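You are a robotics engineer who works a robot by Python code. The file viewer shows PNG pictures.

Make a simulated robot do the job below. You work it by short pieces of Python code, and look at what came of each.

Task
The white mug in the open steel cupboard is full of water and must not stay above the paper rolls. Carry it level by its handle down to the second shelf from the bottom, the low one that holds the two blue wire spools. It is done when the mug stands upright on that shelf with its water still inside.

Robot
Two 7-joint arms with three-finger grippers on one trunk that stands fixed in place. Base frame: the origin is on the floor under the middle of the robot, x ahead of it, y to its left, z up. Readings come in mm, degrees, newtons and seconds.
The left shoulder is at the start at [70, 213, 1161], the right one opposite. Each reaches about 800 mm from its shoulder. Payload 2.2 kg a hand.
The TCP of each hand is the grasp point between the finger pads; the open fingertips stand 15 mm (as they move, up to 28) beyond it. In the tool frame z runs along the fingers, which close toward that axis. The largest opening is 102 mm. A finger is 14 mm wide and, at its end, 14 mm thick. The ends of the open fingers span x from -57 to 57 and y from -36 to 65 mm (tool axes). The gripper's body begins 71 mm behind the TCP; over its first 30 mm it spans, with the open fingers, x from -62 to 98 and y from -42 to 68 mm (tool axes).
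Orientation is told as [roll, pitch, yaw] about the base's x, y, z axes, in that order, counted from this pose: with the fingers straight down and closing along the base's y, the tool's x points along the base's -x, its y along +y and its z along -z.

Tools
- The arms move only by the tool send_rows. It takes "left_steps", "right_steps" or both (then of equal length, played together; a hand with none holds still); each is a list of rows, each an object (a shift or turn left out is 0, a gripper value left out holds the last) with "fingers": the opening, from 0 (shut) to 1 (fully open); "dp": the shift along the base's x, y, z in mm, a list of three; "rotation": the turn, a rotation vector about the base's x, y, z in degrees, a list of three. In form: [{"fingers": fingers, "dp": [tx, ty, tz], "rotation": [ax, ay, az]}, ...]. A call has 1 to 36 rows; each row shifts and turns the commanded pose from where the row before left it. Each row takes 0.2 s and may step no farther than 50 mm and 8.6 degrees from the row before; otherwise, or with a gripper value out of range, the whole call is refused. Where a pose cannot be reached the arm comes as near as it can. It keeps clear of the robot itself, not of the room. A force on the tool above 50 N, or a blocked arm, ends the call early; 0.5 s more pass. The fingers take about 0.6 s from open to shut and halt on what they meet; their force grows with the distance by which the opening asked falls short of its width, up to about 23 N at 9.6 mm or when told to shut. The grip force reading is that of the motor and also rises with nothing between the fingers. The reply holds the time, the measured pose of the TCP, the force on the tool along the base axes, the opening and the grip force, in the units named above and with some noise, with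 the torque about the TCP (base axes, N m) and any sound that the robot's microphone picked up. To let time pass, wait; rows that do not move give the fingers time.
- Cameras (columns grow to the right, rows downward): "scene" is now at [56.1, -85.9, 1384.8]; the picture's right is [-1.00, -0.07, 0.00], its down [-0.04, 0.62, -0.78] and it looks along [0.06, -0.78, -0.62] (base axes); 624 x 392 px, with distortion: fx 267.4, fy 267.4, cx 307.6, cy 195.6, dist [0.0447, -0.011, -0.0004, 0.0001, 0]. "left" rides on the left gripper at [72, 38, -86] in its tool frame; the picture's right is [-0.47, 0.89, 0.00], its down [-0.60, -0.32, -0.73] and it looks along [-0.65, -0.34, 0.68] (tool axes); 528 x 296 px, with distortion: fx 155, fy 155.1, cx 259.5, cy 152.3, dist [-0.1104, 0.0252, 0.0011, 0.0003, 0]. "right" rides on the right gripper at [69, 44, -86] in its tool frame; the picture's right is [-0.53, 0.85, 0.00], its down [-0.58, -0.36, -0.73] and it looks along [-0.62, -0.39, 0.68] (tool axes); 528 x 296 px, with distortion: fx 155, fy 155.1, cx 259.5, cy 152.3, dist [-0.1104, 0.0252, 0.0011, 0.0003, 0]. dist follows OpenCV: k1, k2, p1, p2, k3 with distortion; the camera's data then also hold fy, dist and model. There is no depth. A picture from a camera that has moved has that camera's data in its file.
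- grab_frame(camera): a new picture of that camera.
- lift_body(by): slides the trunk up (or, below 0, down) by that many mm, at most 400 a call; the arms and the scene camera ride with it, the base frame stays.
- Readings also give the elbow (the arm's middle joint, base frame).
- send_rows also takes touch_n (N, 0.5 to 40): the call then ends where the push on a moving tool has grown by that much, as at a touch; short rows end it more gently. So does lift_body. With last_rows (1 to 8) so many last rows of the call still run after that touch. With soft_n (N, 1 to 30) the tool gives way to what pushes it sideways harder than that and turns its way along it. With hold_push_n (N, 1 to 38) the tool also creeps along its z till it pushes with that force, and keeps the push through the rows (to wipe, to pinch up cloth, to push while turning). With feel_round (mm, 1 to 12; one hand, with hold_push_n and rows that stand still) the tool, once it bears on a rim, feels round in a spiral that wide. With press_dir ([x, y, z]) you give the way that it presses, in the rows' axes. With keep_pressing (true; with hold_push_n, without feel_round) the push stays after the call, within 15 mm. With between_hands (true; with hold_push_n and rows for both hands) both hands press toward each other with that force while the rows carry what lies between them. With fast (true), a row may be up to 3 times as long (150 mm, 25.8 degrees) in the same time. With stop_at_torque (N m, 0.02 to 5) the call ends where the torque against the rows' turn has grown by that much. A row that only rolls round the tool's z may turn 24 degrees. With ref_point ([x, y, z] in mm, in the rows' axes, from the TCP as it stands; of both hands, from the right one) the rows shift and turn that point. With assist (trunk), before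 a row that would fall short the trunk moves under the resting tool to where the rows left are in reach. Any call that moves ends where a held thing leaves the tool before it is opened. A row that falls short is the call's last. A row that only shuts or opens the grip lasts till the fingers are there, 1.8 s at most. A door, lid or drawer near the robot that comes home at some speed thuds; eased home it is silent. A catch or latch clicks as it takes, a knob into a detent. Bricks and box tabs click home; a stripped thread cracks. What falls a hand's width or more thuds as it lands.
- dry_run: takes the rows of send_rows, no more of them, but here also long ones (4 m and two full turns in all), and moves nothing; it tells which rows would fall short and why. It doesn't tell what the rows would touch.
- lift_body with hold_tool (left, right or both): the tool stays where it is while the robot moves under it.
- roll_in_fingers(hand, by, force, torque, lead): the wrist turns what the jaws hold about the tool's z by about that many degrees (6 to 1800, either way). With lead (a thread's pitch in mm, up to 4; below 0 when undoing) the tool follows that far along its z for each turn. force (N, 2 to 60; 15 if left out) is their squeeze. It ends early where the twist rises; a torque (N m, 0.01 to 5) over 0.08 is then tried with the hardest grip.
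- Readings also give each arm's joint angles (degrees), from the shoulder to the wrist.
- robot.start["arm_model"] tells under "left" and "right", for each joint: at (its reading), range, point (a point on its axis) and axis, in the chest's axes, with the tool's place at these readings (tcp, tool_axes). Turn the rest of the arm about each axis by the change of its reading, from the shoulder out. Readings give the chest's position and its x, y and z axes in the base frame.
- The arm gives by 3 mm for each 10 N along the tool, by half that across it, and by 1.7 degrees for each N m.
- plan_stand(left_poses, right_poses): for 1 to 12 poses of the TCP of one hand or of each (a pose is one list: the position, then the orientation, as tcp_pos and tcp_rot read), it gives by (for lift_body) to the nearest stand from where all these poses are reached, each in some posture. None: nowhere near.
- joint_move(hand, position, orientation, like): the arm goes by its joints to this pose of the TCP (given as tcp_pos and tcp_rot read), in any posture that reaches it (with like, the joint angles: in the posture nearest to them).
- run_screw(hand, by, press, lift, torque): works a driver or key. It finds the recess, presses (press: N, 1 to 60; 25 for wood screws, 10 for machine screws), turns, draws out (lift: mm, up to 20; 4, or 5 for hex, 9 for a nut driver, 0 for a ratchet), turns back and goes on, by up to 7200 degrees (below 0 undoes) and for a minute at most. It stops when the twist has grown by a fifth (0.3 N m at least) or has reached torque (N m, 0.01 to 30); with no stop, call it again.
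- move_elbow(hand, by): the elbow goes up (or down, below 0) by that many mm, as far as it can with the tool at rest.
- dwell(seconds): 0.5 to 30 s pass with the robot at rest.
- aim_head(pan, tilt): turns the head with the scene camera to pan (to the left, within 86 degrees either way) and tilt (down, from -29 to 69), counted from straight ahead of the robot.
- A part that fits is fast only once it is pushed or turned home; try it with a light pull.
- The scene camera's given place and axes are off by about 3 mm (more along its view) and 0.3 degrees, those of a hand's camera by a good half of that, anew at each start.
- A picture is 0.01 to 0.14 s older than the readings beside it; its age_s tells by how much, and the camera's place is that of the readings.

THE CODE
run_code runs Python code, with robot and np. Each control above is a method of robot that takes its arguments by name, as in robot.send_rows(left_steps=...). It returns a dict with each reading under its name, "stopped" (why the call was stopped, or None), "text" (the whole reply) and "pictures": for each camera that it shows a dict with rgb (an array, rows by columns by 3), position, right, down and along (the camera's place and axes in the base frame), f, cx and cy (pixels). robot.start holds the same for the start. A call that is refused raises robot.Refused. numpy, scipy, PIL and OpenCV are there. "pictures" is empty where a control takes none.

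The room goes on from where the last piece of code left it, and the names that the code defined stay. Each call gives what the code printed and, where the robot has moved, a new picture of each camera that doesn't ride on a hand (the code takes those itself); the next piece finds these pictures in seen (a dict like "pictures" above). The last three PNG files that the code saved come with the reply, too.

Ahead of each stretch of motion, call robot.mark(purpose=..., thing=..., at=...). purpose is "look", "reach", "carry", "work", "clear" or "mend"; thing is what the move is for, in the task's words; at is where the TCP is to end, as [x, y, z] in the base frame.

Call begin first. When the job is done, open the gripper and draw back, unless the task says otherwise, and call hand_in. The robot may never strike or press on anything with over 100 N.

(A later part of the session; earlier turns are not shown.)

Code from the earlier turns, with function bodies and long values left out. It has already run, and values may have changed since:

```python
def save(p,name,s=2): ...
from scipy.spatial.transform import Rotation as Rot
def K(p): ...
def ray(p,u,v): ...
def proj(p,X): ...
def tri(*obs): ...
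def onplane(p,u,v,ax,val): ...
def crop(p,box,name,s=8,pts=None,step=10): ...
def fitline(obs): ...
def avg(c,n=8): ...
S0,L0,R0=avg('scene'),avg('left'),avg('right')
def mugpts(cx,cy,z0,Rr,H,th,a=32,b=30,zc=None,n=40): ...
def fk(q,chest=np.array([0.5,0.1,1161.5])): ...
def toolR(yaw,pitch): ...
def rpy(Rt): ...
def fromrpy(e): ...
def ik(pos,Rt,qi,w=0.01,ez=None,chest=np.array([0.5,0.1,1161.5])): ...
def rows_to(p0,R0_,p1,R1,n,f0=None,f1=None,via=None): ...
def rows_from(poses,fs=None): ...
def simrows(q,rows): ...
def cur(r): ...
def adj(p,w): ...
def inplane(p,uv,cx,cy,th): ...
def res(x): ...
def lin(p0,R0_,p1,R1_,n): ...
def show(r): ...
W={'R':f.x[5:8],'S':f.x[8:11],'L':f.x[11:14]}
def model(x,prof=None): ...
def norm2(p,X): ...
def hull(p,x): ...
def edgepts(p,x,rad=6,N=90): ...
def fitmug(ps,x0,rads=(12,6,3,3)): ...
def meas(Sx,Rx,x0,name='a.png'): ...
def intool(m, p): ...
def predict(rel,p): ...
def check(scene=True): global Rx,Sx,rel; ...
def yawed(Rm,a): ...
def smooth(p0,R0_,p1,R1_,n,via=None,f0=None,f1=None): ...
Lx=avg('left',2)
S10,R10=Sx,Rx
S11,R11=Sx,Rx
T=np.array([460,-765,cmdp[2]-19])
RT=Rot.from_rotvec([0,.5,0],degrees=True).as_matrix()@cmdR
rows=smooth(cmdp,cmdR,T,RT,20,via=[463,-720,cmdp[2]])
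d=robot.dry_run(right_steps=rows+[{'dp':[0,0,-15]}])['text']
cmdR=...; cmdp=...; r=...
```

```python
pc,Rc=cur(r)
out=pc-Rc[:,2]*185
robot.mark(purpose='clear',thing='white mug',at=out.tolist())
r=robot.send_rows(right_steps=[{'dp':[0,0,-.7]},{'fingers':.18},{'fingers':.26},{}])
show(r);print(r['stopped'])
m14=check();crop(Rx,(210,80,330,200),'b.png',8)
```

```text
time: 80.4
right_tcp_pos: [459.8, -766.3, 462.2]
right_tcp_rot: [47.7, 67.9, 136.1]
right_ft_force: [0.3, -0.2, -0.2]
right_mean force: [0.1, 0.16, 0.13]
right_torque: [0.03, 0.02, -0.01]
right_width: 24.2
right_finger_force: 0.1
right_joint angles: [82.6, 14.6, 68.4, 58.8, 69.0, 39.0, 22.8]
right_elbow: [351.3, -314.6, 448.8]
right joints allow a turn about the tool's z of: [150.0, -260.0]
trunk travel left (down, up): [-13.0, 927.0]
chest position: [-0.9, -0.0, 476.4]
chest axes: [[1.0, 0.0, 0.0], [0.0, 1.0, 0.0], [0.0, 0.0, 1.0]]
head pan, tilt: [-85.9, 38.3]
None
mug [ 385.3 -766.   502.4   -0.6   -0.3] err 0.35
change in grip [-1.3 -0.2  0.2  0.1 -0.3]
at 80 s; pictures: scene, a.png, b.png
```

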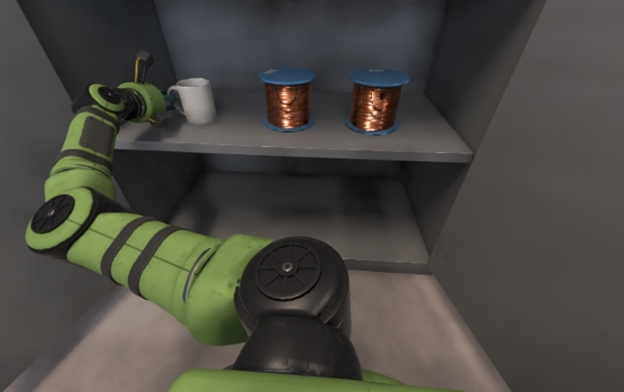

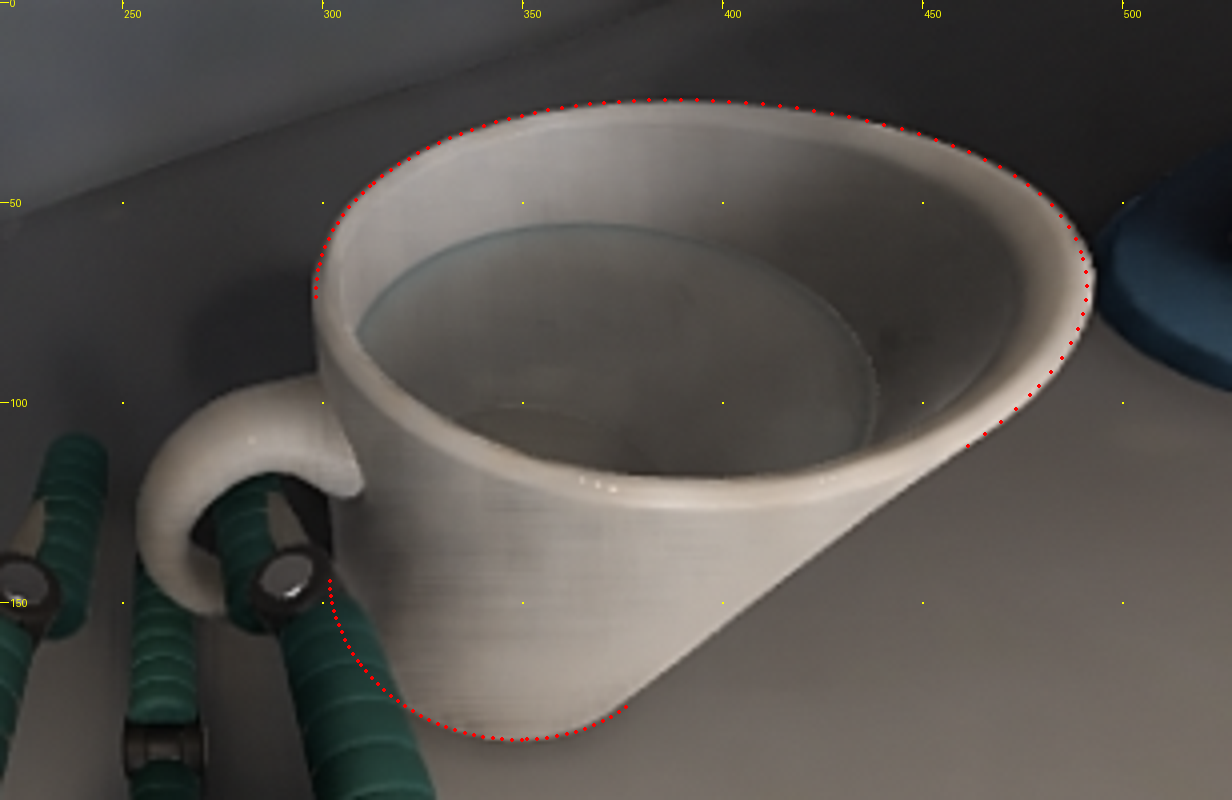

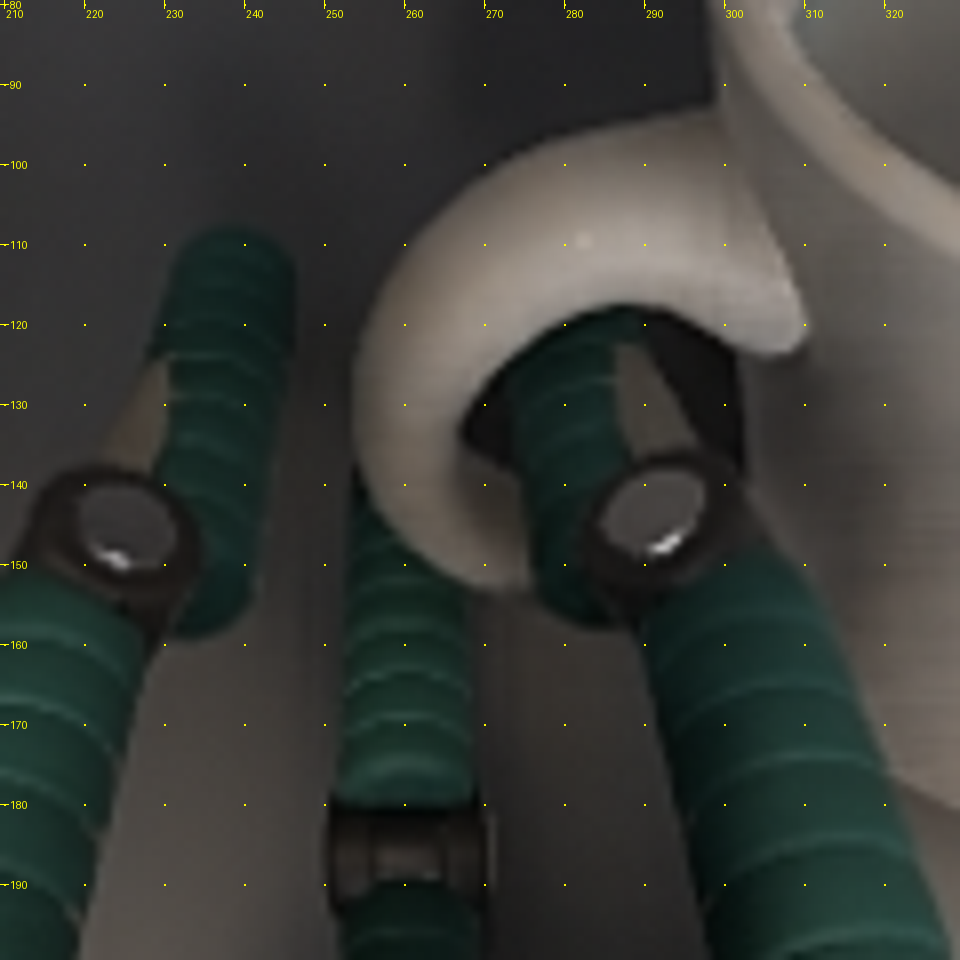

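```python
pc,Rc=cur(r);out=pc-Rc[:,2]*185
rows=smooth(pc,Rc,out,Rc,14)
dist=np.cumsum([np.linalg.norm(x['dp']) for x in rows])
for x,dd in zip(rows,dist):
    if dd>90:x['fingers']=float(min(1,.26+.74*(dd-80)/90))
d=robot.dry_run(right_steps=rows)['text'];print(d,out)
if d.startswith('every'):
    r=robot.send_rows(right_steps=rows);show(r);print(r['stopped'])
    Sx,Rx=avg('scene',4),avg('right',4)
    print(fitmug([adj(Sx,W['S']),adj(Rx,W['R'])],m14,(4,3,3))[:2])
    crop(Rx,(220,0,400,120),'a.png',6);save(Sx,'b.png',2);save(avg('left',3),'c.png',2)
```

```text
every row is in reach [ 471.6 -587.7  509. ]
time: 83.5
right_tcp_pos: [470.5, -586.2, 508.4]
right_tcp_rot: [47.6, 68.0, 136.0]
right_ft_force: [-0.5, 0.1, 0.4]
right_torque: [0.01, -0.02, 0.01]
right_width: 99.5
right_finger_force: 0.1
right_joint angles: [82.2, -16.1, 62.3, 88.6, 64.3, 46.7, 15.4]
right_elbow: [367.7, -154.1, 448.6]
right joints allow a turn about the tool's z of: [160.0, -270.0]
trunk travel left (down, up): [-13.0, 927.0]
chest position: [-0.9, -0.0, 476.4]
chest axes: [[1.0, 0.0, 0.0], [0.0, 1.0, 0.0], [0.0, 0.0, 1.0]]
head pan, tilt: [-85.9, 38.3]
None
(array([ 383.6, -765.8,  502.1,   -0.3,   -0.9]), np.float64(0.2683924297569694))
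at 84 s; pictures: scene, a.png, b.png, c.png
```

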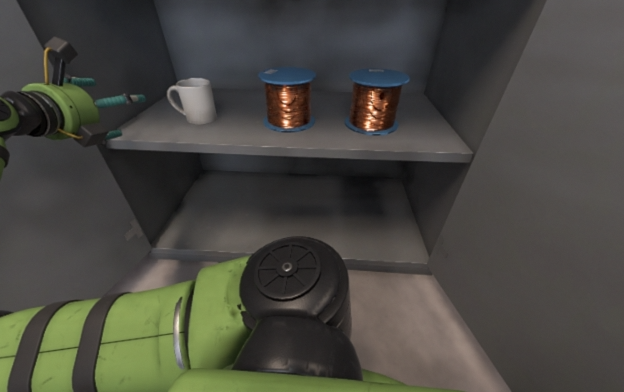

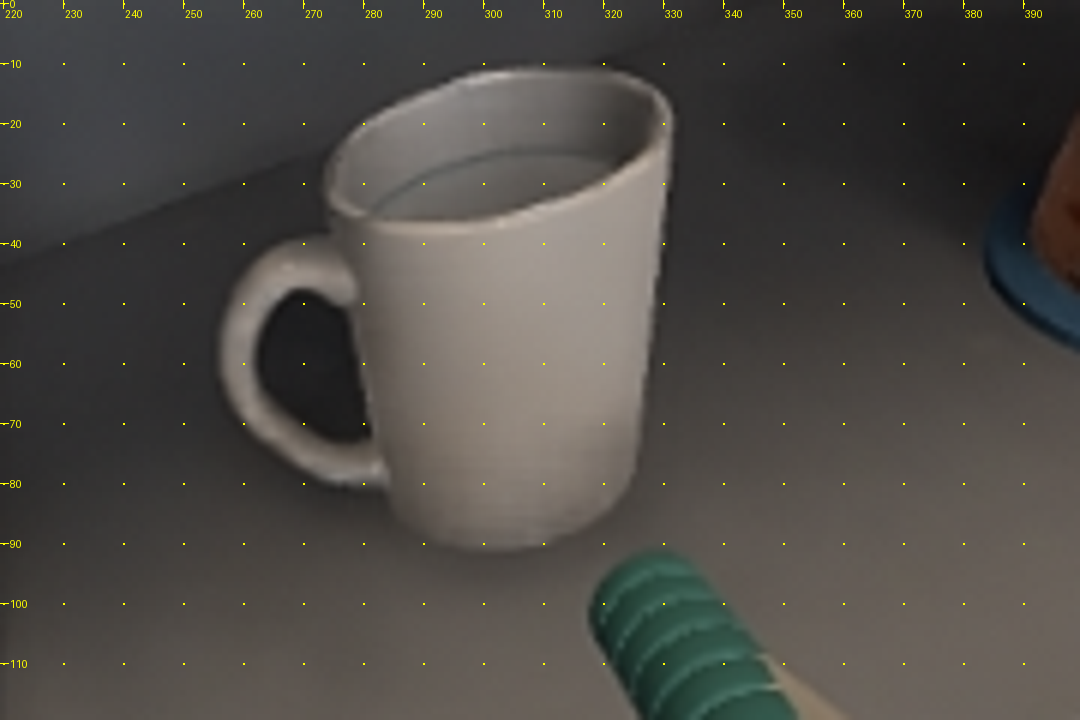

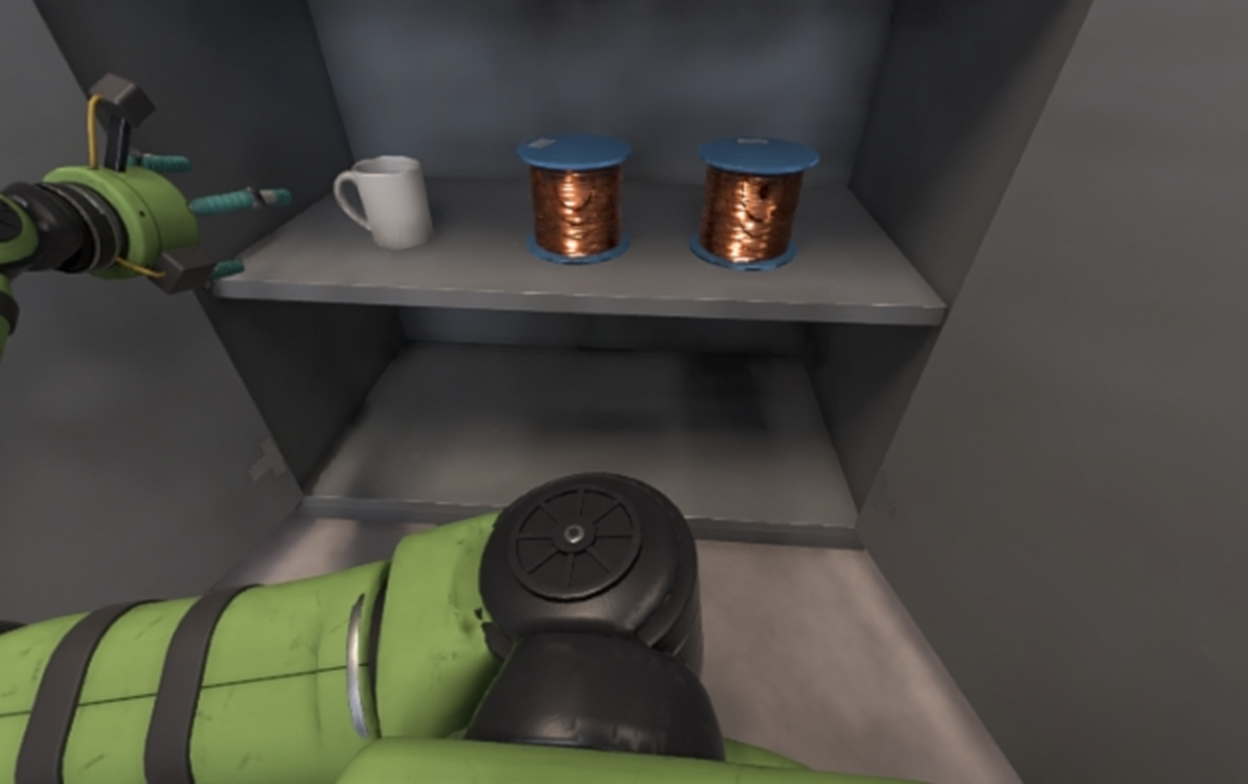

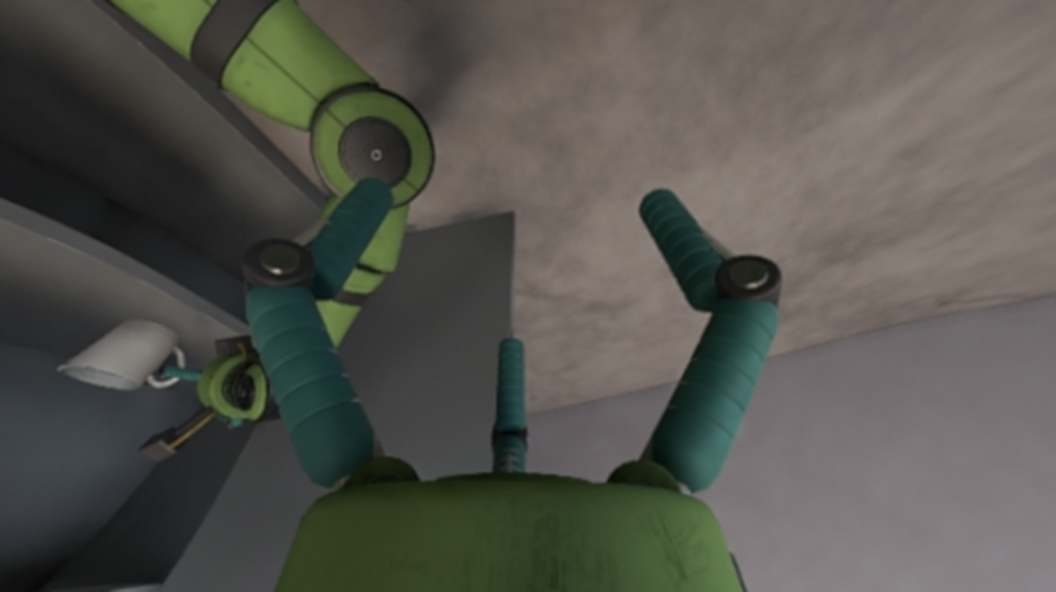

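Request:
hand_in()

```text
Handed in.
```

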